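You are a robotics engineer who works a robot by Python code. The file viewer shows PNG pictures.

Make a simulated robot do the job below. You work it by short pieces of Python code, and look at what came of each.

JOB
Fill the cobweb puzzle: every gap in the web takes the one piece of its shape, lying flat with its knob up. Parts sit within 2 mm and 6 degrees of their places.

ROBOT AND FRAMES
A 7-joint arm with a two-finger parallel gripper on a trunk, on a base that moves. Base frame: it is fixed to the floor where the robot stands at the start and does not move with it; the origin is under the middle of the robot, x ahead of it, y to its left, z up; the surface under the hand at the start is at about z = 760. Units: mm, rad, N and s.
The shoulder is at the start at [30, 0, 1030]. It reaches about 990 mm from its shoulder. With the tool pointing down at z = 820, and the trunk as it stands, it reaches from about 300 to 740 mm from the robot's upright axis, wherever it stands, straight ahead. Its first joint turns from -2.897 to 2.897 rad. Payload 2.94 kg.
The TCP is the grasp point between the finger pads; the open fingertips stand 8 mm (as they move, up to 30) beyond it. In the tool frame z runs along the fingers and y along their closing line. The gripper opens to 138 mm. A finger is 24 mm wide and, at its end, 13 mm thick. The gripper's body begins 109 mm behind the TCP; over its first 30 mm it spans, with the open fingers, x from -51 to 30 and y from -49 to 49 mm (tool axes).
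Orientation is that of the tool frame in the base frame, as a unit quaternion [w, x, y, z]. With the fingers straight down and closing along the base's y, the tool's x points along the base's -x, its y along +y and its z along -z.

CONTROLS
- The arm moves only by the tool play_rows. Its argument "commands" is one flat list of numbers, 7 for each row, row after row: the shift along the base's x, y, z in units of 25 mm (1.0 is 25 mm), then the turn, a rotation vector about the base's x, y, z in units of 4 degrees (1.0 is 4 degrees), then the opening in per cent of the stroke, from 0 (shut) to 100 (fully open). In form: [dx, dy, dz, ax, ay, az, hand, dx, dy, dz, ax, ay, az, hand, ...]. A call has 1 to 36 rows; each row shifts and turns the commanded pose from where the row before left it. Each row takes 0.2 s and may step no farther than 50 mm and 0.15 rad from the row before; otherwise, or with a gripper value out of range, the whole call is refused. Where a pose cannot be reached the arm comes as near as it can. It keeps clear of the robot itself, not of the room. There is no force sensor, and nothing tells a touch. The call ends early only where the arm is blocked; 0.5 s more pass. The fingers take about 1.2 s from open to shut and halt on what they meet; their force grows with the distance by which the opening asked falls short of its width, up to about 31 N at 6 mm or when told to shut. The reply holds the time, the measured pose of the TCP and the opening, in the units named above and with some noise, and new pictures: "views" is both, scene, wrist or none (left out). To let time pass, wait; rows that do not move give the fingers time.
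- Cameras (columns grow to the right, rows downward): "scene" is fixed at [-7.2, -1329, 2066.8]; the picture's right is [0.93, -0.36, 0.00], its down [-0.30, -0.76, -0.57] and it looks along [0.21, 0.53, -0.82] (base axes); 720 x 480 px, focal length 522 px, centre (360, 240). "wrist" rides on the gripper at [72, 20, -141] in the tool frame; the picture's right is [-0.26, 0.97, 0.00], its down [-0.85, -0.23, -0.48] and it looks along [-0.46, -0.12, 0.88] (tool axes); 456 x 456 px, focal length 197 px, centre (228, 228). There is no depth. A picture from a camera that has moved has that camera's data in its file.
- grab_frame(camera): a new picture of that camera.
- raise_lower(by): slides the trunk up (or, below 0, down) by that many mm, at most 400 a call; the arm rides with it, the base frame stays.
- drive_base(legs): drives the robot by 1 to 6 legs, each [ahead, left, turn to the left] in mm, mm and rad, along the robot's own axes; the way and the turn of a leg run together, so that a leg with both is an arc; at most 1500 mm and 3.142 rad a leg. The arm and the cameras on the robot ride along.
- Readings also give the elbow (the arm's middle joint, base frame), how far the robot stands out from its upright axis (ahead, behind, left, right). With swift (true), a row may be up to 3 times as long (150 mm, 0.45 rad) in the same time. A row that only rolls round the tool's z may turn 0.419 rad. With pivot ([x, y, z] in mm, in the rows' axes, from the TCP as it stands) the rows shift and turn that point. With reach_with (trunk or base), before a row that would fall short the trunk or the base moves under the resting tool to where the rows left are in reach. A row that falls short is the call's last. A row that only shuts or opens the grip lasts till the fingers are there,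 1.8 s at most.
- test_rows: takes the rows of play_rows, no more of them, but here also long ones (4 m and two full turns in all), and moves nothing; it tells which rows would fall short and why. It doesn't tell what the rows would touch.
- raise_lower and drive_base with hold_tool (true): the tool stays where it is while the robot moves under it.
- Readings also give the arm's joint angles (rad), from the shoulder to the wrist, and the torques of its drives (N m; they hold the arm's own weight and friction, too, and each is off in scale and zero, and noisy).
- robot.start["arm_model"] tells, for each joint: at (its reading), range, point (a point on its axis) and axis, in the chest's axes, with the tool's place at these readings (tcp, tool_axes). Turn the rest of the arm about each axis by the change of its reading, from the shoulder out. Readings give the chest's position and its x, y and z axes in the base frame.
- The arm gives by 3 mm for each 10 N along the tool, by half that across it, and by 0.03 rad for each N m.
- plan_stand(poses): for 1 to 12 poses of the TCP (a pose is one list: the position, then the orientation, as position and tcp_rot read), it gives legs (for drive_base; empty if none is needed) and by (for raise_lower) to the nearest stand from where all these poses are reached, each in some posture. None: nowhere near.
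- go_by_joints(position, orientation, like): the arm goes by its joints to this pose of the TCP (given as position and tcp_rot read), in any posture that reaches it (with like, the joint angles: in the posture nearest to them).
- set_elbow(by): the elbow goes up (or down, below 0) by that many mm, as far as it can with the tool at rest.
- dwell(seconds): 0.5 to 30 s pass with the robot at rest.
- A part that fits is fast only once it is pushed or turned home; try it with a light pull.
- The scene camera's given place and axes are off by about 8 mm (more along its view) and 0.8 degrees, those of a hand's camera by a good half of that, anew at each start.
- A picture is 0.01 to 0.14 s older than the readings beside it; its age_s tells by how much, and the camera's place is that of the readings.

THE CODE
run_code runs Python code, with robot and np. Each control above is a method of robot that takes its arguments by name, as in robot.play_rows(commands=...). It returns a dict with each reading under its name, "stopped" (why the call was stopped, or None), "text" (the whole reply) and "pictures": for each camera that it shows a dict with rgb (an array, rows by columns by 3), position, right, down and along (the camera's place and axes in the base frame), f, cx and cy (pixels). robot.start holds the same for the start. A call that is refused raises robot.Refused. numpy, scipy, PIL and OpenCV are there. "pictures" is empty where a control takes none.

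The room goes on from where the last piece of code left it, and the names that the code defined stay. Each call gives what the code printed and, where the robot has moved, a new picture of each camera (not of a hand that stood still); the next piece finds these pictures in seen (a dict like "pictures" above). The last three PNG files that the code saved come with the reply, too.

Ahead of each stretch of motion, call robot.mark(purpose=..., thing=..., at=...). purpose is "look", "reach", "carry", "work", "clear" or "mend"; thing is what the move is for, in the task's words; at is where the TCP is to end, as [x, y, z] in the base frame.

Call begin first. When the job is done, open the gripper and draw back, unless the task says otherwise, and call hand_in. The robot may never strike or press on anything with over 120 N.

Request:
begin()

```text
The code runs in /workdir/runs/start0.
clock: 0.0
position: [432.3, -20.8, 1043.9]
tcp_rot: [0.0, 0.001, 1.0, 0.0]
opening: 137.9
joint angles: [0.024, 0.066, -0.028, 1.803, 0.002, 1.272, -0.052]
joint torques: [-0.31, -9.28, -0.99, -8.47, -0.05, 0.09, 0.15]
elbow: [86.6, -4.2, 1387.8]
trunk travel left (down, up): [-250.0, 204.0]
robot x, y, heading: [-3.2, -2.4, 0.003]
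stands out: [483.0, 283.0, 283.0, 283.0]
chest position: [0.2, -0.6, 1030.0]
chest axes: [[1.0, 0.0, 0.0], [0.0, 1.0, 0.0], [0.0, 0.0, 1.0]]
at 0 s; pictures: scene, wrist
```

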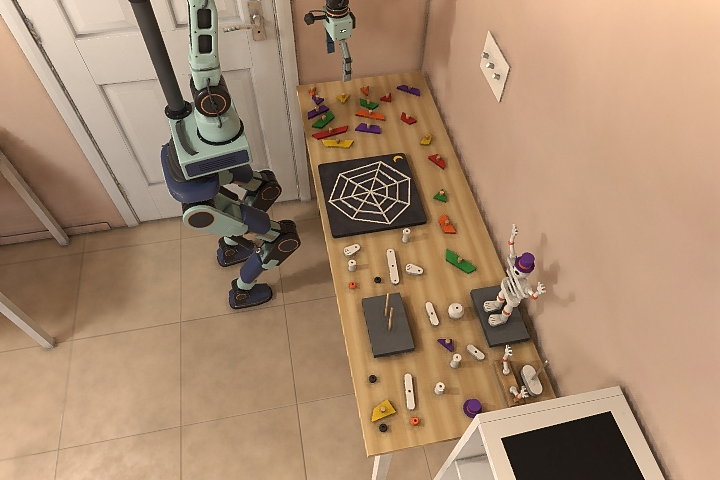

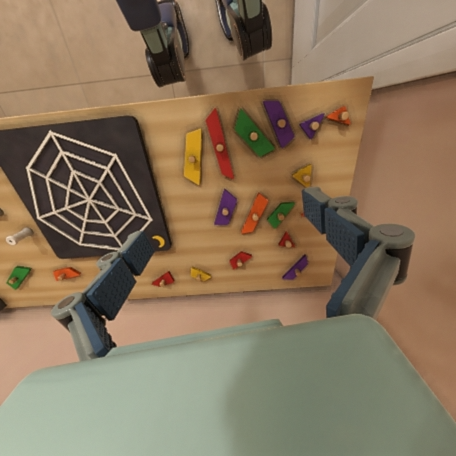

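```python
from PIL import Image
import cv2
print(robot.start.keys())
for k,v in robot.start.items():
    if k not in('pictures','text'): print(k,v)
P=robot.start['pictures']
for c in P:
    print(c,{k:v for k,v in P[c].items() if k!='rgb'})
im=P['scene']['rgb']
Image.fromarray(im[60:300,280:500]).resize((1100,1200),Image.BICUBIC).save('s1.png')
Image.fromarray(im[220:470,320:570]).resize((1100,1100),Image.BICUBIC).save('s2.png')
Image.fromarray(P['wrist']['rgb']).resize((1368,1368),Image.BICUBIC).save('w.png')
```

```text
dict_keys(['stopped', 'text', 'clock', 'position', 'tcp_rot', 'opening', 'joint angles', 'joint torques', 'elbow', 'trunk travel left (down, up)', 'robot x, y, heading', 'stands out', 'chest position', 'chest axes', 'pictures', 'arm_model'])
stopped None
clock 0.0
position [432.3, -20.8, 1043.9]
tcp_rot [0.0, 0.001, 1.0, 0.0]
opening 137.9
joint angles [0.024, 0.066, -0.028, 1.803, 0.002, 1.272, -0.052]
joint torques [-0.31, -9.28, -0.99, -8.47, -0.05, 0.09, 0.15]
elbow [86.6, -4.2, 1387.8]
trunk travel left (down, up) [-250.0, 204.0]
robot x, y, heading [-3.2, -2.4, 0.003]
stands out [483.0, 283.0, 283.0, 283.0]
chest position [0.2, -0.6, 1030.0]
chest axes [[1.0, 0.0, 0.0], [0.0, 1.0, 0.0], [0.0, 0.0, 1.0]]
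arm_model {'at': [0.02496, 0.06632, -0.02775, 1.80345, 0.00192, 1.272, -0.05306], 'range': [[-2.86234, 2.86234], [-1.46608, 2.05949], [-2.56563, 2.56563], [0.03491, 2.56563], [-2.86234, 2.86234], [-2.00713, 2.00713], [-3.00197, 3.00197]], 'point': [[30.0, 0.0, -140.0], [30.0, 0.0, 0.0], [37.2, -0.2, 107.8], [87.9, -2.4, 356.9], [204.9, -8.6, 356.6], [432.0, -20.6, 286.6], [432.0, -20.6, 216.6]], 'axis': [[0.0, 0.0, -1.0], [0.025, 0.9997, 0.0], [0.0663, -0.0017, 0.9978], [0.0526, 0.9986, -0.0018], [0.9543, -0.0508, -0.2945], [0.0531, 0.9986, 0.0], [-0.0001, 0.0, -1.0]], 'slides': [False, False, False, False, False, False, False], 'tcp': [432.0, -20.6, 14.6], 'tool_axes': [[-1.0, 0.0, 0.0001], [0.0, 1.0, 0.0], [-0.0001, 0.0, -1.0]]}
scene {'position': array([   -7.2, -1329. ,  2066.8]), 'right': array([ 0.9314, -0.3639,  0.    ]), 'down': array([-0.298 , -0.7626, -0.5741]), 'along': array([ 0.2089,  0.5348, -0.8188]), 'f': 521.7, 'cx': 360.0, 'cy': 240.0, 'age_s': 0.063}
wrist {'position': array([3.5950e+02, 2.0000e-01, 1.1853e+03]), 'right': array([0.2607, 0.9655, 0.0013]), 'down': array([ 0.8493, -0.2299,  0.4752]), 'along': array([ 0.459 , -0.1228, -0.8799]), 'f': 196.7, 'cx': 228.0, 'cy': 228.0, 'age_s': 0.026}
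at 0 s; pictures: s1.png, s2.png, w.png
```

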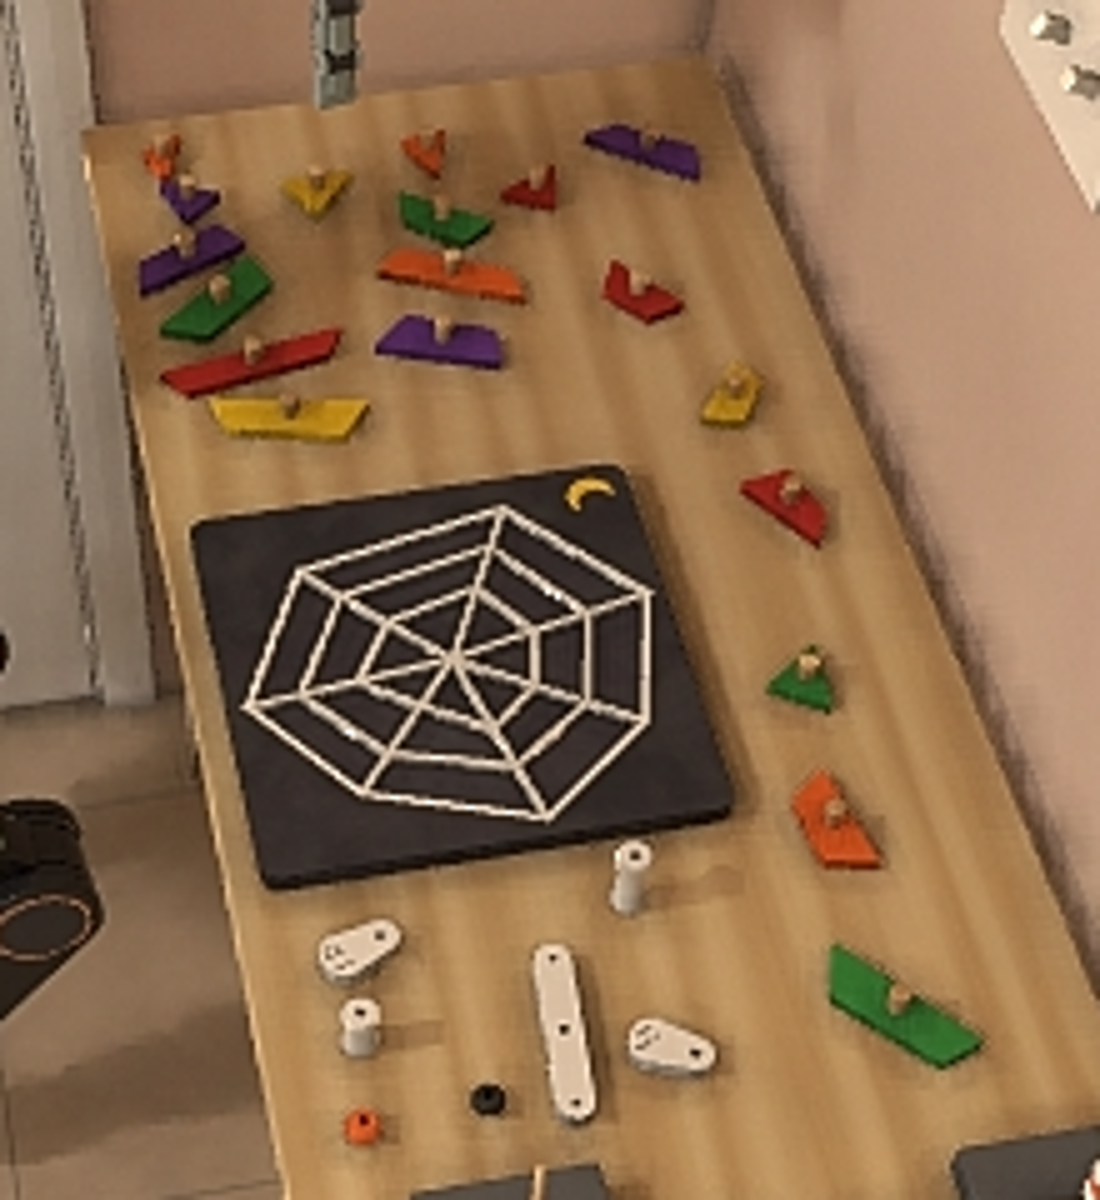

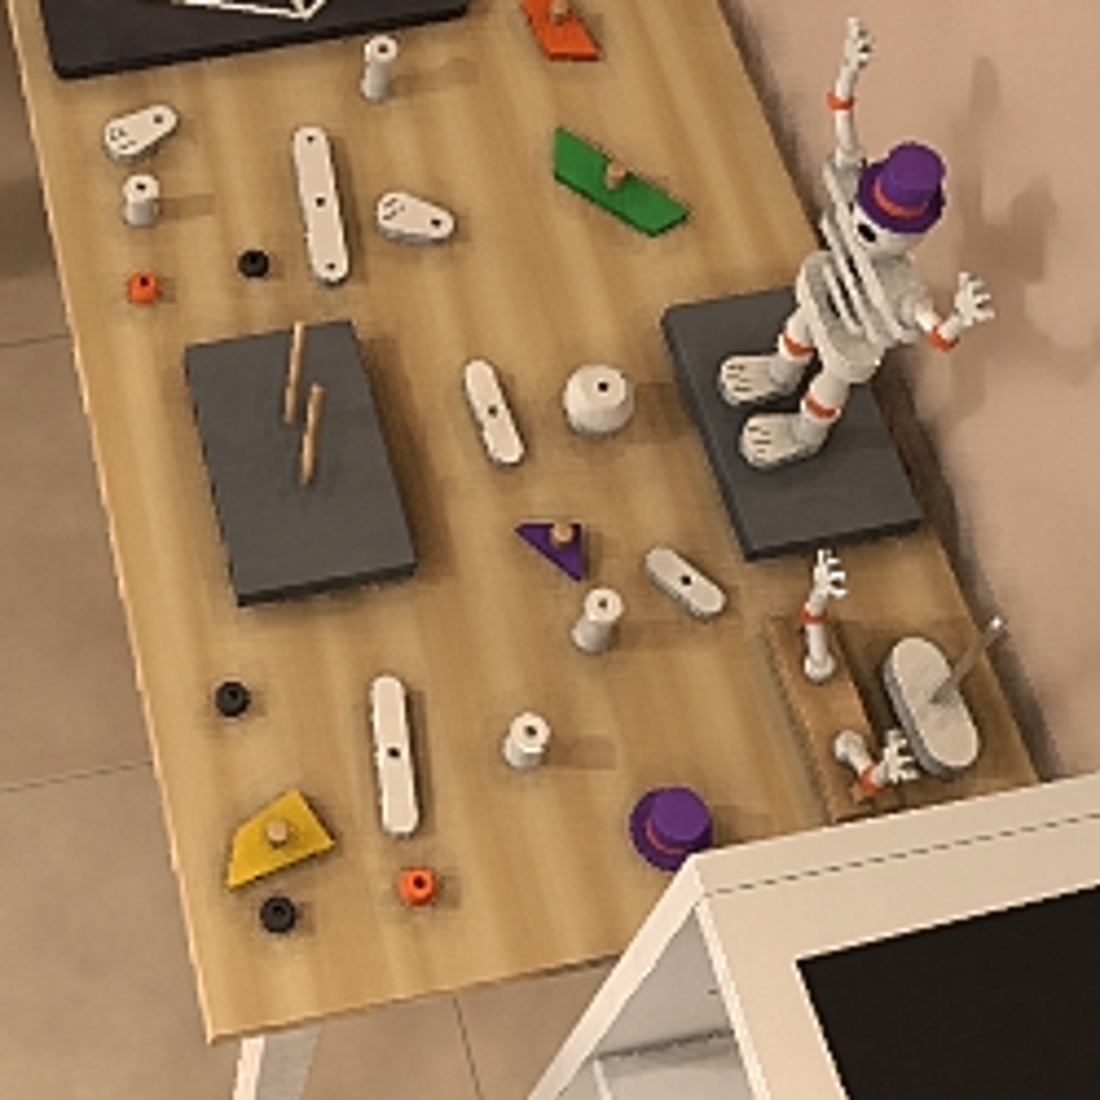

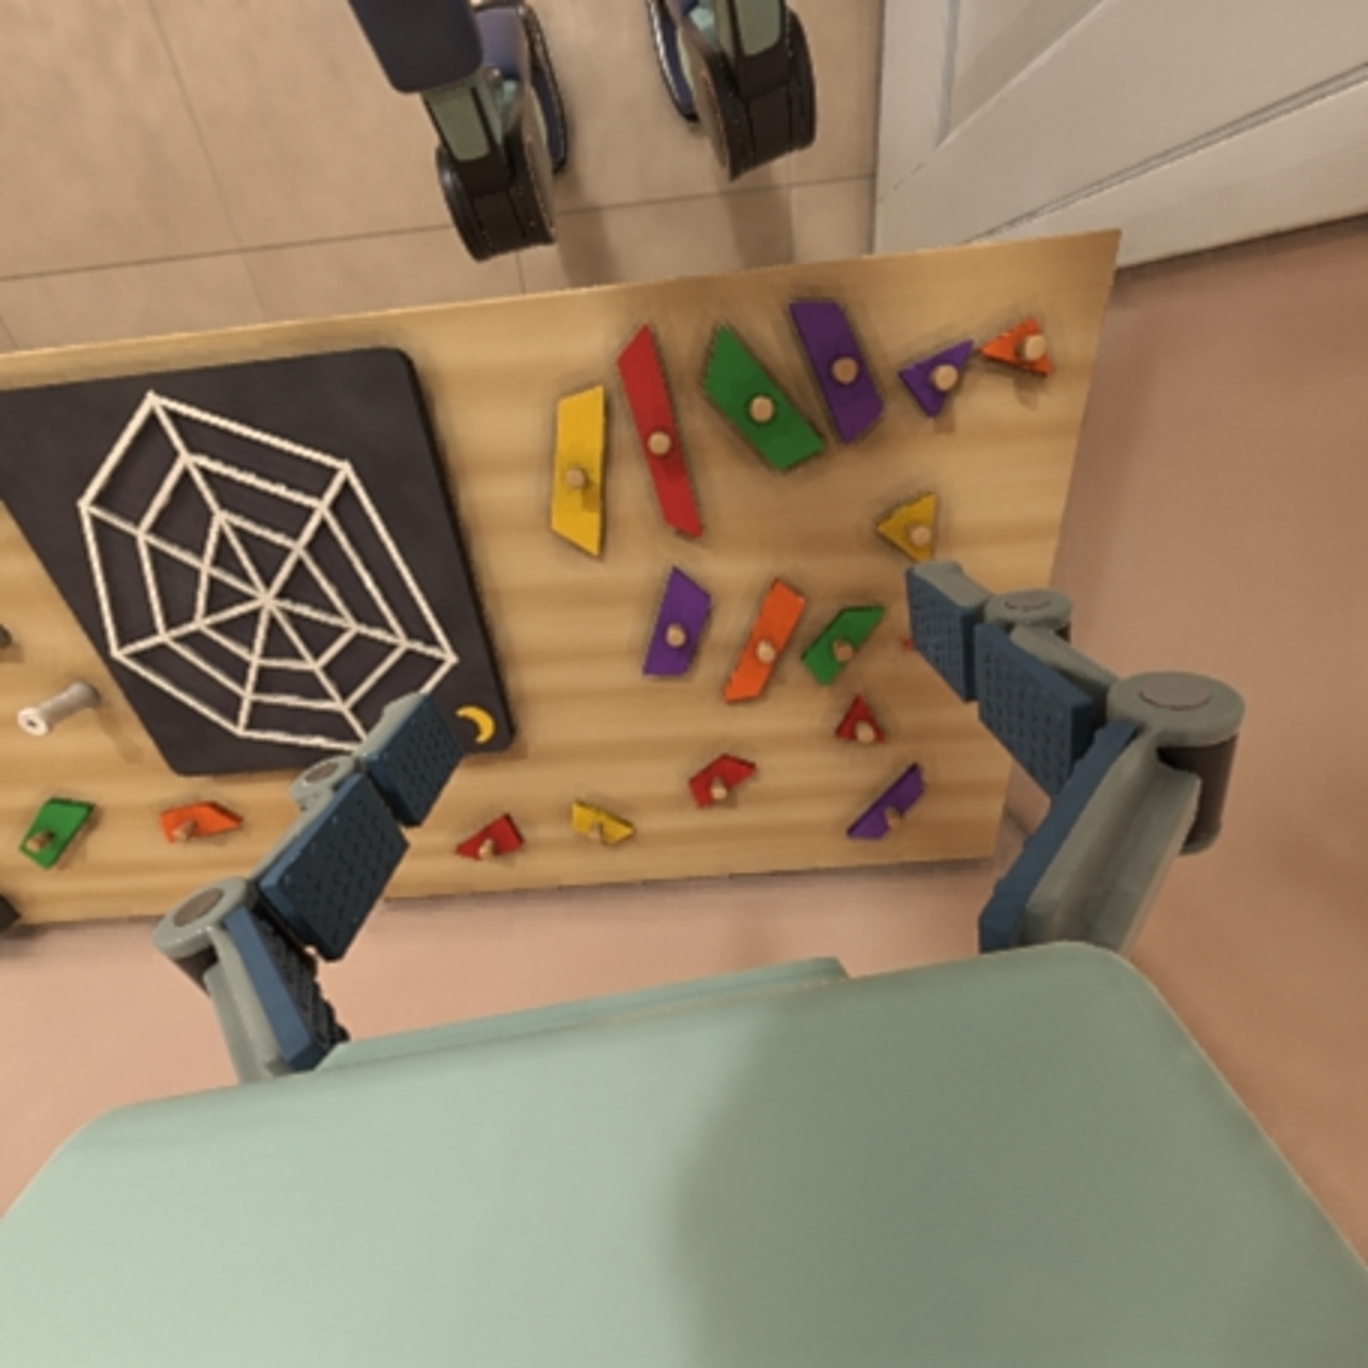

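```python
import time, pickle, os
from scipy.spatial.transform import Rotation as Rot
def grabs(cam,n):
    out=[]
    for i in range(n):
        r=robot.grab_frame(camera=cam); out.append(r)
    return out
t=time.time()
gs=grabs('scene',12); gw=grabs('wrist',12)
print(time.time()-t)
print(gw[0].keys()); print(gw[0]['text'])
for g in gw[:6]:
    p=g['pictures']['wrist']; print(g.get('position'),g.get('tcp_rot'),p['position'],p['right'],p['down'],p['along'])
def avg(gs,cam):
    d=dict(gs[0]['pictures'][cam]); 
    d['rgb']=np.mean([g['pictures'][cam]['rgb'].astype(np.float32) for g in gs],0)
    for k in('position','right','down','along'): d[k]=np.mean([g['pictures'][cam][k] for g in gs],0)
    return d
S0=avg(gs,'scene'); W0=avg(gw,'wrist')
print(np.std([g['pictures']['wrist']['rgb'].astype(float) for g in gw],0).mean(),np.std([g['pictures']['scene']['rgb'].astype(float) for g in gs],0).mean())
def proj(c,X):
    X=np.asarray(X,float)-c['position']
    z=X@c['along']
    return np.stack([c['cx']+c['f']*(X@c['right'])/z, c['cy']+c['f']*(X@c['down'])/z],-1)
def back(c,uv,z):
    uv=np.asarray(uv,float)
    d=c['along']+((uv[...,0]-c['cx'])/c['f'])[...,None]*c['right']+((uv[...,1]-c['cy'])/c['f'])[...,None]*c['down']
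    t=(z-c['position'][2])/d[...,2]
    return c['position']+t[...,None]*d
def rect(c,x0,x1,y0,y1,z,s):
    # picture: up=+x, left=+y
    xs=x1-(np.arange(int((x1-x0)*s))+.5)/s; ys=y1-(np.arange(int((y1-y0)*s))+.5)/s
    X,Y=np.meshgrid(xs,ys,indexing='ij')
    uv=proj(c,np.stack([X,Y,np.full_like(X,z)],-1)).astype(np.float32)-0.5
    return cv2.remap(np.asarray(c['rgb'],np.float32),uv[...,0],uv[...,1],cv2.INTER_CUBIC)
def save(a,n): Image.fromarray(np.clip(a,0,255).astype(np.uint8)).save(n)
def grid(a,x0,x1,y0,y1,s,st=100):
    a=np.ascontiguousarray(np.clip(a,0,255).astype(np.uint8))
    for x in range(int(np.ceil(x0/st))*st,int(x1),st):
        r=int((x1-x)*s); cv2.line(a,(0,r),(12,r),(0,255,255),1); cv2.putText(a,str(x),(14,r+4),0,.45,(0,255,255),1)
        for y in range(int(np.ceil(y0/st))*st,int(y1),st):
            cv2.drawMarker(a,(int((y1-y)*s),r),(0,255,255),cv2.MARKER_CROSS,6,1)
    for y in range(int(np.ceil(y0/st))*st,int(y1),st):
        c=int((y1-y)*s); cv2.putText(a,str(y),(c-15,14),0,.45,(0,255,255),1)
    return a
B=(220,820,-1150,300)
save(grid(rect(S0,*B,765,1.2),*B,1.2),'rs.png')
save(grid(rect(W0,*B,765,1.2),*B,1.2),'rw.png')
```

```text
9.276034832000732
dict_keys(['stopped', 'text', 'taken', 'pictures'])
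taken
None None [3.5950e+02 2.0000e-01 1.1853e+03] [0.2607 0.9655 0.0013] [ 0.8493 -0.2299  0.4752] [ 0.459  -0.1228 -0.8799]
None None [3.5950e+02 2.0000e-01 1.1853e+03] [0.2607 0.9655 0.0013] [ 0.8493 -0.2299  0.4752] [ 0.459  -0.1228 -0.8799]
None None [3.5950e+02 2.0000e-01 1.1853e+03] [0.2607 0.9655 0.0013] [ 0.8493 -0.2299  0.4752] [ 0.459  -0.1228 -0.8799]
None None [3.5950e+02 2.0000e-01 1.1853e+03] [0.2607 0.9655 0.0013] [ 0.8493 -0.2299  0.4752] [ 0.459  -0.1228 -0.8799]
None None [3.5950e+02 2.0000e-01 1.1853e+03] [0.2607 0.9655 0.0013] [ 0.8493 -0.2299  0.4752] [ 0.459  -0.1228 -0.8799]
None None [3.5950e+02 2.0000e-01 1.1853e+03] [0.2607 0.9655 0.0013] [ 0.8493 -0.2299  0.4752] [ 0.459  -0.1228 -0.8799]
5.717918507740355 0.742580509533981
at 0 s; pictures: rs.png, rw.png
```

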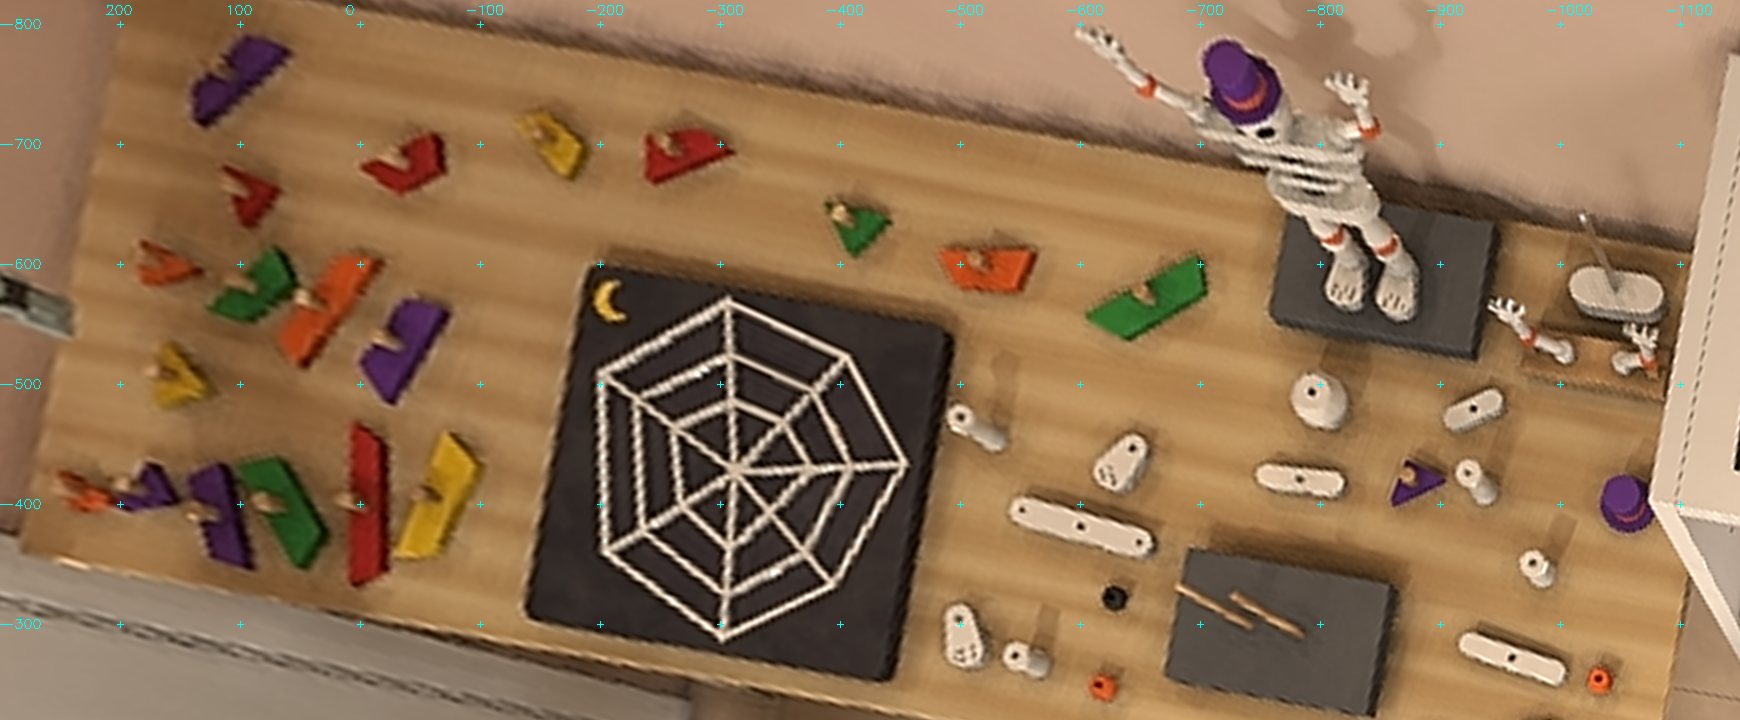

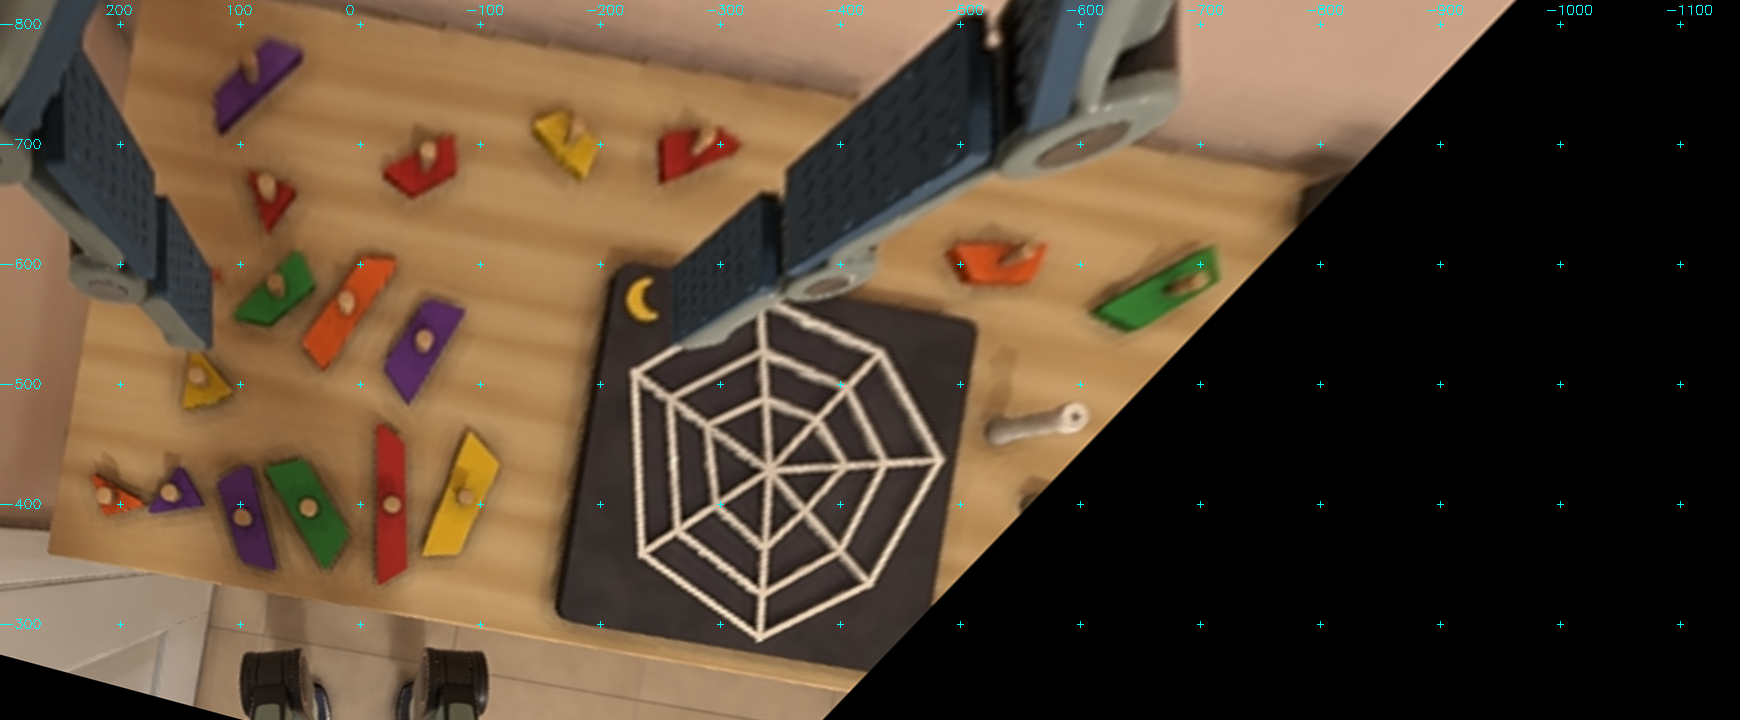

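```python
gw=grabs('wrist',24); W0b=avg(gw,'wrist'); W0['rgb']=(W0['rgb']*12+W0b['rgb']*24)/36
save(cv2.resize(W0['rgb'][105:275,0:185],None,fx=7,fy=7,interpolation=cv2.INTER_CUBIC),'a.png')
save(cv2.resize(W0['rgb'][90:295,175:365],None,fx=6,fy=6,interpolation=cv2.INTER_CUBIC),'b.png')
B=(100,820,-1150,-500)
save(grid(rect(S0,*B,765,1.6),*B,1.6),'rs.png')
p0=np.array(robot.start['position'])
for tgt in [(750,90,810),(695,-270,810),(630,-415,810),(595,-525,810),(520,-440,820),(290,-335,820),(405,215,810)]:
    d=(np.array(tgt)-p0)/25
    r=robot.test_rows(commands=[*d,0,0,0,30]); print(tgt,r['text'])
```

```text
(750, 90, 810) would fall short: row 1 (row 1: the arm is stretched; short by 17.0 mm and 0.0 rad; no clear posture reaches the last pose from here; it does with the base 100.0 mm ahead and 0.0 to the left; it does with the tool turned by [0.0, -0.262, 0.0] rad about the base axes; with reach_with the robot looks for a place from which the rows are in reach)
(695, -270, 810) would fall short: row 1 (row 1: the arm is stretched; short by 6.0 mm and 0.0 rad; no clear posture reaches the last pose from here; it does with the base 100.0 mm ahead and 0.0 to the left; it does with the tool turned by [0.0, -0.262, 0.0] rad about the base axes; with reach_with the robot looks for a place from which the rows are in reach)
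(630, -415, 810) would fall short: row 1 (row 1: the arm is stretched; short by 23.0 mm and 0.0 rad; no clear posture reaches the last pose from here; it does with the base 100.0 mm ahead and 0.0 to the left; it does with the tool turned by [-0.192, -0.192, 0.0] rad about the base axes; with reach_with the robot looks for a place from which the rows are in reach)
(595, -525, 810) would fall short: row 1 (row 1: the arm is stretched; short by 79.0 mm and 0.0 rad; no clear posture reaches the last pose from here; it does with the base 200.0 mm ahead and 0.0 to the left; it does with the tool turned by [-0.367, -0.367, 0.0] rad about the base axes; with reach_with the robot looks for a place from which the rows are in reach)
(520, -440, 820) every row is in reach
(290, -335, 820) every row is in reach
(405, 215, 810) every row is in reach
at 0 s; pictures: scene, wrist, a.png, b.png, rs.png
```

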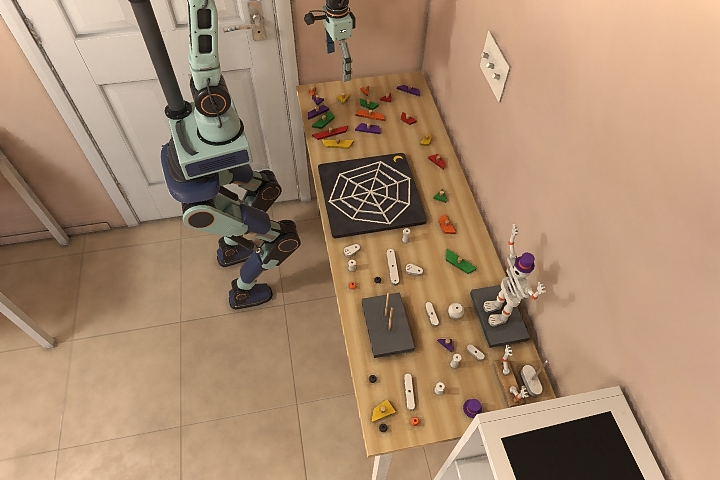

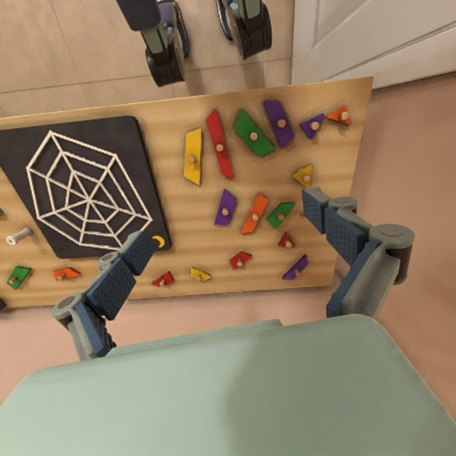

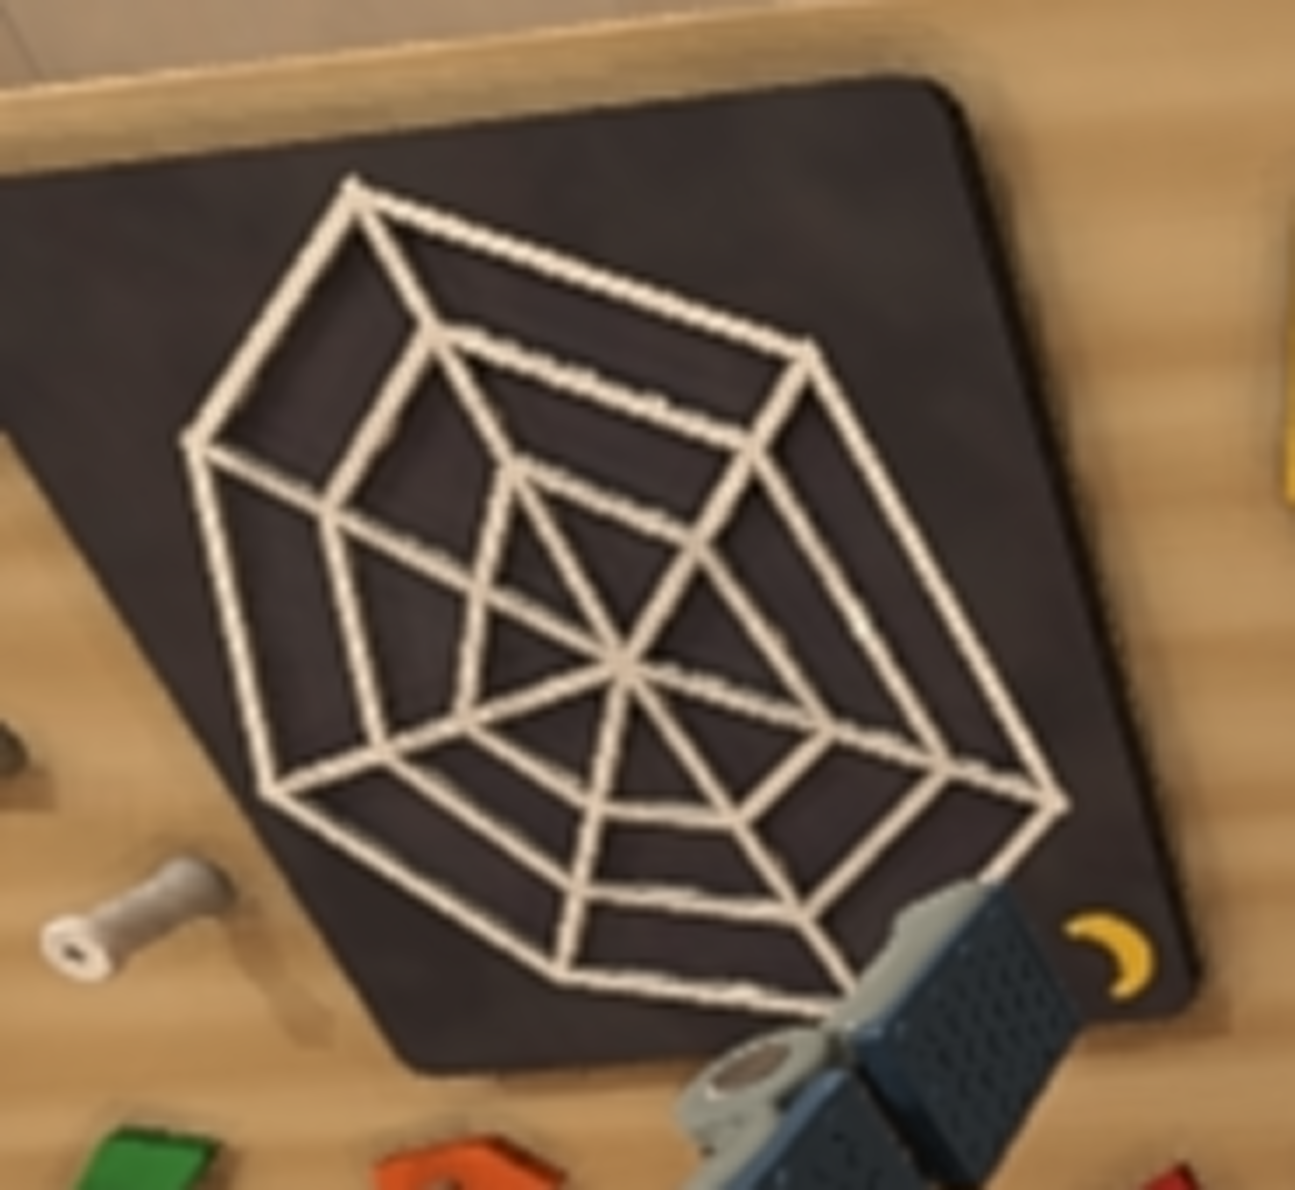

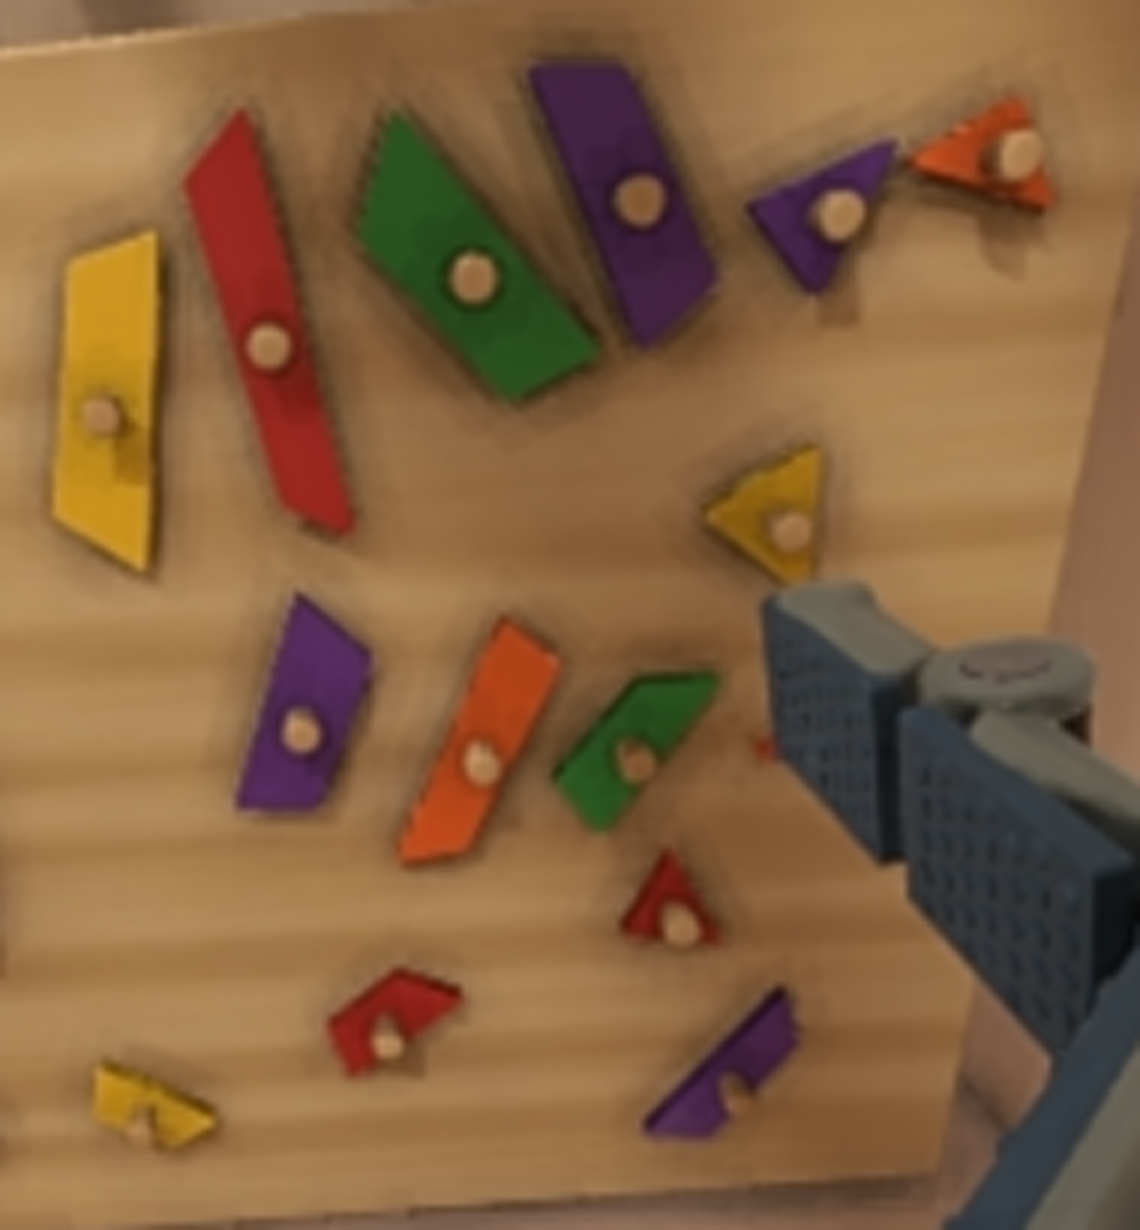

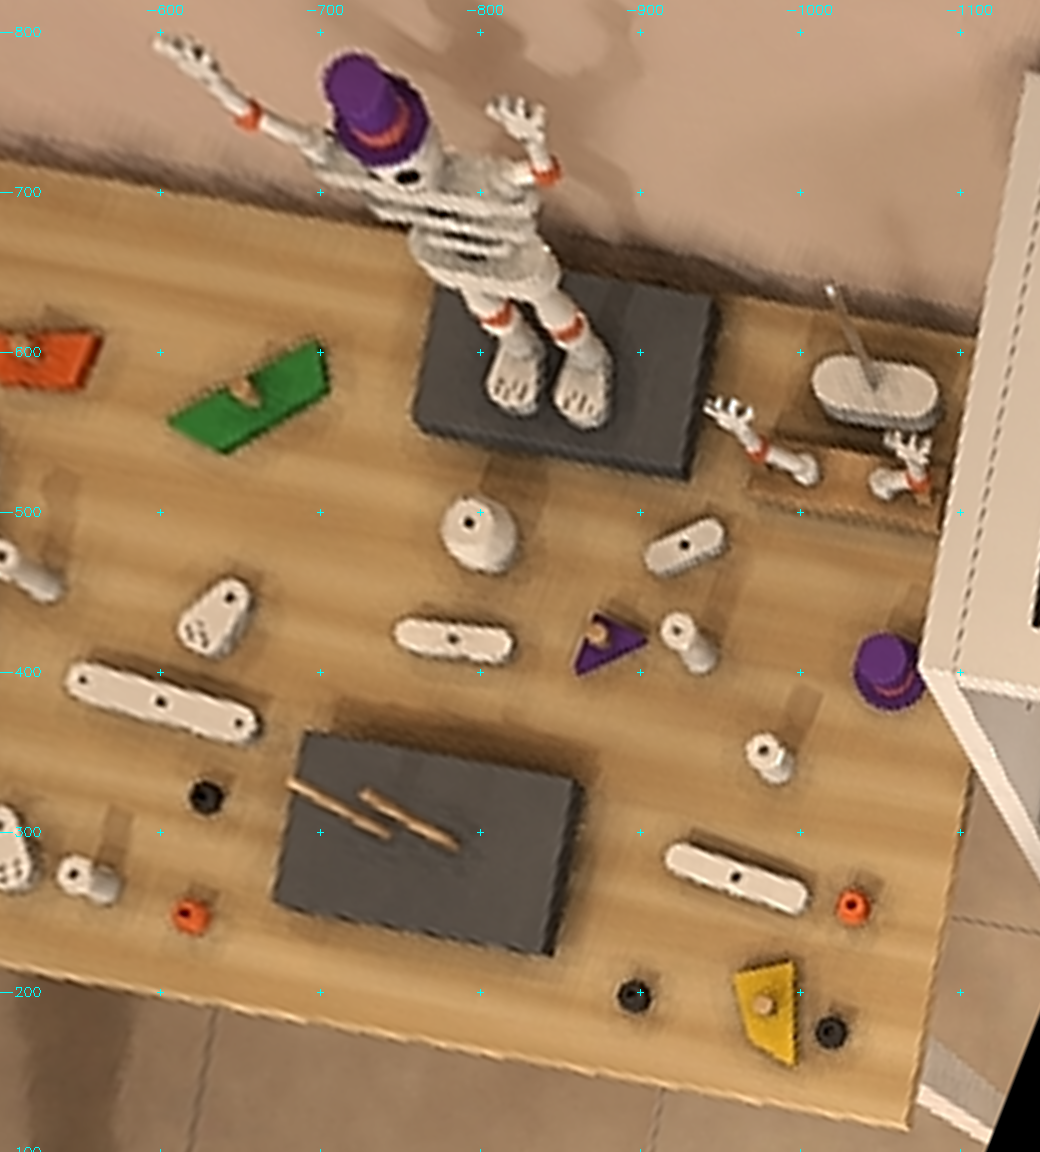

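```python
from scipy.optimize import least_squares, linear_sum_assignment
from scipy.ndimage import map_coordinates, gaussian_filter1d
np.set_printoptions(precision=2,suppress=True,linewidth=160)
ZW=772.
def a2uv(p): return np.array(p,float)/7+[0,105]
C0=back(W0,a2uv((622,665)),ZW)[:2]
sp=[[(513,468),(435,335),(355,197)],[(697,543),(755,447),(808,352)],[(828,728),(945,768),(1057,803)],[(738,818),(803,917),(868,1018)],[(598,805),(580,890),(563,972)],[(467,722),(380,757),(270,793)],[(483,590),(328,512),(196,443)]]
V0=back(W0,a2uv(sp),ZW)[...,:2]
ang=np.arctan2(*(V0[:,2]-C0).T[::-1]); rad=np.linalg.norm(V0-C0,axis=-1)
print(C0,np.degrees(ang)); print(rad)
def webV(c,ang,rad): return c+rad[...,None]*np.stack([np.cos(ang),np.sin(ang)],-1)[:,None,:]
def websegs(c,V):
    S=[]
    for i in range(7):
        S.append((c,V[i,0])); S.append((V[i,0],V[i,1])); S.append((V[i,1],V[i,2]))
        for k in range(3): S.append((V[i,k],V[(i+1)%7,k]))
    return np.array(S)
def samp(img,uv):
    if img.ndim==2: return map_coordinates(img,[uv[...,1]-.5,uv[...,0]-.5],order=1,mode='nearest')
    return np.stack([samp(img[...,k],uv) for k in range(img.shape[2])],-1)
def z3(p,z): 
    p=np.asarray(p,float); return np.concatenate([p,np.broadcast_to(z,p.shape[:-1])[...,None]],-1)
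def ridge_obs(c,S,z,hw=3.0,marg=9):
    g=(c['rgb'].mean(-1)/255)**2.2; obs=[]
    for j,(a,b) in enumerate(S):
        L=np.linalg.norm(b-a); n=max(int((L-2*marg)/2),2)
        t=np.linspace(marg/L,1-marg/L,n); uv=proj(c,z3(a+t[:,None]*(b-a),z))
        d=uv[-1]-uv[0]; d/=np.linalg.norm(d); nn=np.array([-d[1],d[0]])
        s=np.arange(-hw,hw+.01,.25)
        pr=samp(g,uv[:,None]+s[None,:,None]*nn)
        for q,p in zip(uv,pr):
            if p.max()<.2 or max(p[0],p[-1])>.3*p.max(): continue
            w=np.clip(p-0.25*p.max(),0,None); obs.append((j,*(q+nn*(w@s)/w.sum())))
    return np.array(obs)
def fitweb(c,x0,z,hw=3):
    x=x0.copy()
    for it in range(4):
        S=websegs(x[:2],webV(x[:2],x[2:9],x[9:].reshape(7,3))); o=ridge_obs(c,S,z,hw); j=o[:,0].astype(int); Pp=back(c,o[:,1:],z)[:,:2]
        def res(x):
            S=websegs(x[:2],webV(x[:2],x[2:9],x[9:].reshape(7,3))); d=S[:,1]-S[:,0]; d/=np.linalg.norm(d,axis=1)[:,None]
            e=Pp-S[j,0]; return np.r_[e[:,0]*d[j,1]-e[:,1]*d[j,0],(x-x0)*1e-3]
        r=least_squares(res,x,loss='soft_l1',f_scale=.5); x=r.x
    print(len(o),r.fun.std()); return x
xw=fitweb(W0,np.r_[C0,ang,rad.ravel()],ZW)
x0=xw.copy(); x0[:2]=[429,-318]
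xs_=fitweb(S0,x0,ZW,2.5)
for x in(xw,xs_): print(x[:2],np.degrees(x[2:9])); print(x[9:].reshape(7,3).T)
```

```text
[ 426.47 -336.66] [ 176.43  122.94   54.18    2.84  -42.49  -86.35 -139.16]
[[ 62.47 100.36 136.3 ]
 [ 52.95  91.35 126.15]
 [ 63.24 100.71 137.46]
 [ 57.94  98.03 142.25]
 [ 55.03  91.95 129.95]
 [ 59.81  95.27 139.14]
 [ 42.33  86.59 122.57]]
855 0.26140205141857753
859 0.5431548260598231
[ 426.38 -335.57] [ 176.68  123.01   54.07    3.12  -43.22  -86.48 -138.62]
[[ 64.26  51.92  63.26  59.15  56.8   62.9   43.69]
 [102.24  89.75 100.89  98.01  92.66  95.28  87.59]
 [136.96 124.68 136.48 141.   132.25 140.18 123.71]]
[ 423.83 -317.9 ] [ 175.71  121.9    53.72    2.35  -43.99  -87.1  -139.02]
[[ 62.97  52.54  63.84  58.54  58.11  62.77  44.13]
 [102.26  90.7  101.59  97.45  93.88  96.17  88.16]
 [136.94 126.32 137.48 141.7  133.36 140.64 123.65]]
at 0 s; pictures: none, as the robot has not moved
```

```python
ZP=767.
bw={'Y1':[(157,232),(67,263),(55,518),(148,573)],'R1':[(243,108),(186,185),(281,508),(353,540)],'G1':[(397,112),(358,237),(513,403),(600,355)],
'P1':[(530,66),(625,64),(717,280),(645,350)],'P2':[(752,207),(897,140),(815,295)],'O1':[(912,160),(1018,95),(1055,208)],'Y2':[(703,515),(822,445),(810,600)],
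'P3':[(298,595),(372,657),(322,808),(238,808)],'O2':[(505,618),(560,660),(468,855),(400,865)],'G2':[(720,677),(640,680),(557,778),(603,835)],
'R2':[(668,853),(623,930),(722,945)],'R3':[(400,975),(463,997),(350,1078),(330,1025)],'Y3':[(103,1065),(95,1110),(170,1152),(220,1122)],'P4':[(782,995),(800,1040),(715,1138),(645,1135)]}
bs={'O3':[(138,240),(203,270),(143,285)],'R4':[(645,140),(700,128),(735,152),(652,183)],'G3':[(826,200),(890,220),(855,255)],'O4':[(938,248),(1035,248),(1020,292),(960,288)],
'G4':[(1087,315),(1203,257),(1207,295),(1127,338)],'P5':[(1407,460),(1445,480),(1392,505)]}
def area(p): return .5*np.sum(p[:,0]*np.roll(p[:,1],-1)-p[:,1]*np.roll(p[:,0],-1))
def ccw(p): return p if area(p)>0 else p[::-1].copy()
def centroid(p):
    q=np.roll(p,-1,0); cr=p[:,0]*q[:,1]-p[:,1]*q[:,0]; return ((p+q)*cr[:,None]).sum(0)/(3*cr.sum())
def inset(p,d):
    e=np.roll(p,-1,0)-p; e/=np.linalg.norm(e,axis=1)[:,None]; n=np.stack([-e[:,1],e[:,0]],1); c=(n*p).sum(1)+d
    return np.array([np.linalg.solve(np.array([n[i-1],n[i]]),[c[i-1],c[i]]) for i in range(len(p))])
PC={}
for k,v in bw.items(): PC[k]=ccw(back(W0,np.array(v)/6+[175,90],ZP)[:,:2])
for k,v in bs.items(): v=np.array(v,float); PC[k]=ccw(np.stack([820-v[:,1]/1.2,300-v[:,0]/1.2-15],1))
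v=np.array([(735,972),(793,962),(797,1068),(755,1047)],float); PC['Y4']=ccw(np.stack([820-v[:,1]/1.6,-500-v[:,0]/1.6-5],1))
def cells(x):
    c=x[:2]; V=webV(c,x[2:9],x[9:].reshape(7,3)); G={}
    for i in range(7):
        j=(i+1)%7
        G[(i,0)]=ccw(np.array([c,V[i,0],V[j,0]]))
        for k in(1,2): G[(i,k)]=ccw(np.array([V[i,k-1],V[i,k],V[j,k],V[j,k-1]]))
    return G
def R2(a): return np.array([[np.cos(a),-np.sin(a)],[np.sin(a),np.cos(a)]])
def rigid(A,Bq):
    a=A-A.mean(0); b=Bq-Bq.mean(0); th=np.arctan2((a[:,0]*b[:,1]-a[:,1]*b[:,0]).sum(),(a*b).sum())
    return th,np.sqrt(((a@R2(th).T-b)**2).sum(1).mean())
def match(p,g):
    if len(p)!=len(g): return [(99,0,0)]
    return sorted([(rigid(np.roll(p,s,0),g)[1],rigid(np.roll(p,s,0),g)[0],s) for s in range(len(p))])
G=cells(xw); gk=list(G); pk=list(PC)
for d in(2.5,3,3.5,4,4.5):
    M=np.array([[match(PC[a],inset(G[b],d))[0][0] for b in gk] for a in pk]); r,c=linear_sum_assignment(M**2); print(d,M[r,c].mean())
d=3.5
M=np.array([[match(PC[a],inset(G[b],d))[0][0] for b in gk] for a in pk]); r,c=linear_sum_assignment(M**2)
for i,j in zip(r,c):
    o=np.argsort(M[i])[:3]; m=match(PC[pk[i]],inset(G[gk[j]],d))
    print(pk[i],centroid(PC[pk[i]]),'->',gk[j],centroid(inset(G[gk[j]],d)),'turn %.0f'%np.degrees(m[0][1]),'err %.1f (other turn %.1f)'%(m[0][0],m[1][0]),[(gk[q],round(M[i,q],1)) for q in o])
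for b in gk:
    g=inset(G[b],d); print(b,np.linalg.norm(np.roll(g,-1,0)-g,axis=1))
```

```text
2.5 1.6897843363440703
3 1.6212502511942255
3.5 2.0791878765915803
4 2.8067767228020624
4.5 3.609525123599889
Y1 [404.16 -84.63] -> (2, 2) [ 522.25 -285.4 ] turn -39 err 1.4 (other turn 14.2) [((2, 2), np.float64(1.4)), ((0, 2), np.float64(4.2)), ((5, 2), np.float64(4.9))]
R1 [399.17 -26.31] -> (1, 2) [ 430.77 -242.15] turn 3 err 0.7 (other turn 15.7) [((1, 2), np.float64(0.7)), ((0, 2), np.float64(12.7)), ((2, 2), np.float64(13.1))]
G1 [396.36  41.63] -> (3, 2) [ 527.81 -371.04] turn -145 err 1.0 (other turn 12.9) [((3, 2), np.float64(1.0)), ((5, 2), np.float64(3.3)), ((4, 2), np.float64(5.0))]
P1 [387.51  94.51] -> (6, 2) [ 327.17 -368.54] turn -78 err 0.9 (other turn 10.8) [((6, 2), np.float64(0.9)), ((1, 1), np.float64(3.2)), ((4, 2), np.float64(3.7))]
P2 [407.51 151.68] -> (3, 0) [ 460.43 -347.74] turn 38 err 0.7 (other turn 6.3) [((3, 0), np.float64(0.7)), ((4, 0), np.float64(2.3)), ((2, 0), np.float64(2.7))]
O1 [404.72 204.7 ] -> (6, 0) [ 394.14 -344.68] turn 116 err 1.6 (other turn 10.5) [((6, 0), np.float64(1.6)), ((5, 0), np.float64(2.8)), ((0, 0), np.float64(4.3))]
Y2 [501.41 130.96] -> (1, 0) [ 428.87 -304.32] turn 15 err 1.8 (other turn 6.8) [((1, 0), np.float64(1.8)), ((2, 0), np.float64(3.5)), ((0, 0), np.float64(4.9))]
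P3 [530.77 -50.8 ] -> (4, 2) [ 470.9  -433.87] turn 60 err 0.8 (other turn 12.6) [((4, 2), np.float64(0.8)), ((6, 2), np.float64(4.0)), ((3, 2), np.float64(4.0))]
O2 [562.49  11.4 ] -> (0, 2) [ 337.8  -285.84] turn -92 err 2.6 (other turn 11.8) [((0, 2), np.float64(2.6)), ((2, 2), np.float64(4.0)), ((5, 2), np.float64(5.4))]
G2 [575.11  67.87] -> (0, 1) [ 365.45 -302.  ] turn 97 err 1.3 (other turn 13.9) [((0, 1), np.float64(1.3)), ((2, 1), np.float64(1.4)), ((5, 1), np.float64(3.9))]
R2 [654.08  74.39] -> (0, 0) [ 395.67 -319.4 ] turn 160 err 1.7 (other turn 7.2) [((0, 0), np.float64(1.7)), ((4, 0), np.float64(3.0)), ((1, 0), np.float64(3.1))]
R3 [679.32 -54.23] -> (3, 1) [ 493.81 -359.3 ] turn -50 err 1.5 (other turn 12.5) [((3, 1), np.float64(1.5)), ((4, 1), np.float64(3.4)), ((5, 1), np.float64(3.9))]
Y3 [ 701.69 -172.38] -> (4, 1) [ 457.13 -400.96] turn 168 err 2.8 (other turn 9.9) [((3, 1), np.float64(1.8)), ((4, 1), np.float64(2.8)), ((5, 1), np.float64(3.9))]
P4 [753.17  89.01] -> (1, 1) [ 429.71 -271.9 ] turn -131 err 1.9 (other turn 16.0) [((1, 1), np.float64(1.9)), ((6, 2), np.float64(2.9)), ((3, 2), np.float64(3.8))]
O3 [599.17 150.56] -> (4, 0) [ 441.96 -370.1 ] turn -151 err 5.0 (other turn 11.1) [((1, 0), np.float64(3.8)), ((4, 0), np.float64(5.0)), ((0, 0), np.float64(5.3))]
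R4 [ 692.87 -283.64] -> (5, 1) [ 401.28 -396.14] turn 38 err 4.3 (other turn 14.5) [((0, 1), np.float64(3.7)), ((2, 1), np.float64(4.2)), ((5, 1), np.float64(4.3))]
G3 [ 632.5  -429.17] -> (2, 0) [ 458.82 -317.35] turn 159 err 2.9 (other turn 6.8) [((1, 0), np.float64(2.6)), ((2, 0), np.float64(2.9)), ((0, 0), np.float64(4.9))]
O4 [ 597.21 -539.07] -> (2, 1) [ 490.78 -300.2 ] turn 27 err 4.6 (other turn 15.0) [((2, 1), np.float64(4.6)), ((0, 1), np.float64(4.6)), ((5, 1), np.float64(6.6))]
G4 [ 569.4  -677.22] -> (5, 2) [ 390.75 -430.31] turn -146 err 1.4 (other turn 15.5) [((5, 2), np.float64(1.4)), ((3, 2), np.float64(4.4)), ((2, 2), np.float64(4.4))]
P5 [ 418.61 -893.89] -> (5, 0) [ 416.12 -365.76] turn 158 err 1.5 (other turn 8.5) [((5, 0), np.float64(1.5)), ((4, 0), np.float64(2.0)), ((0, 0), np.float64(2.1))]
Y4 [ 189.16 -986.95] -> (6, 1) [ 360.13 -357.14] turn -62 err 3.2 (other turn 12.2) [((6, 1), np.float64(3.2)), ((3, 1), np.float64(5.8)), ((4, 1), np.float64(5.9))]
(0, 0) [41.75 50.06 40.45]
(0, 1) [30.18 75.83 29.69 49.23]
(0, 2) [ 27.32 107.15  26.53  83.06]
(1, 0) [52.24 41.19 50.18]
(1, 1) [28.7  94.87 29.63 62.15]
(1, 2) [ 26.72 134.76  26.75 104.58]
(2, 0) [41.65 49.91 46.67]
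(2, 1) [31.11 74.5  29.85 48.36]
(2, 2) [ 34.94 108.33  28.12  81.18]
(3, 0) [35.04 45.39 43.58]
(3, 1) [28.49 64.54 30.96 41.05]
(3, 2) [32.22 97.15 35.08 70.56]
(4, 0) [34.04 43.47 48.14]
(4, 1) [24.97 59.   28.18 39.69]
(4, 2) [37.03 90.33 32.36 64.55]
(5, 0) [37.32 47.02 32.66]
(5, 1) [35.63 69.37 24.8  45.36]
(5, 2) [ 28.83 105.53  36.42  76.29]
(6, 0) [32.96 31.83 46.81]
(6, 1) [30.16 62.7  35.94 40.21]
(6, 2) [26.83 89.29 28.68 68.69]
at 0 s; pictures: none, as the robot has not moved
```

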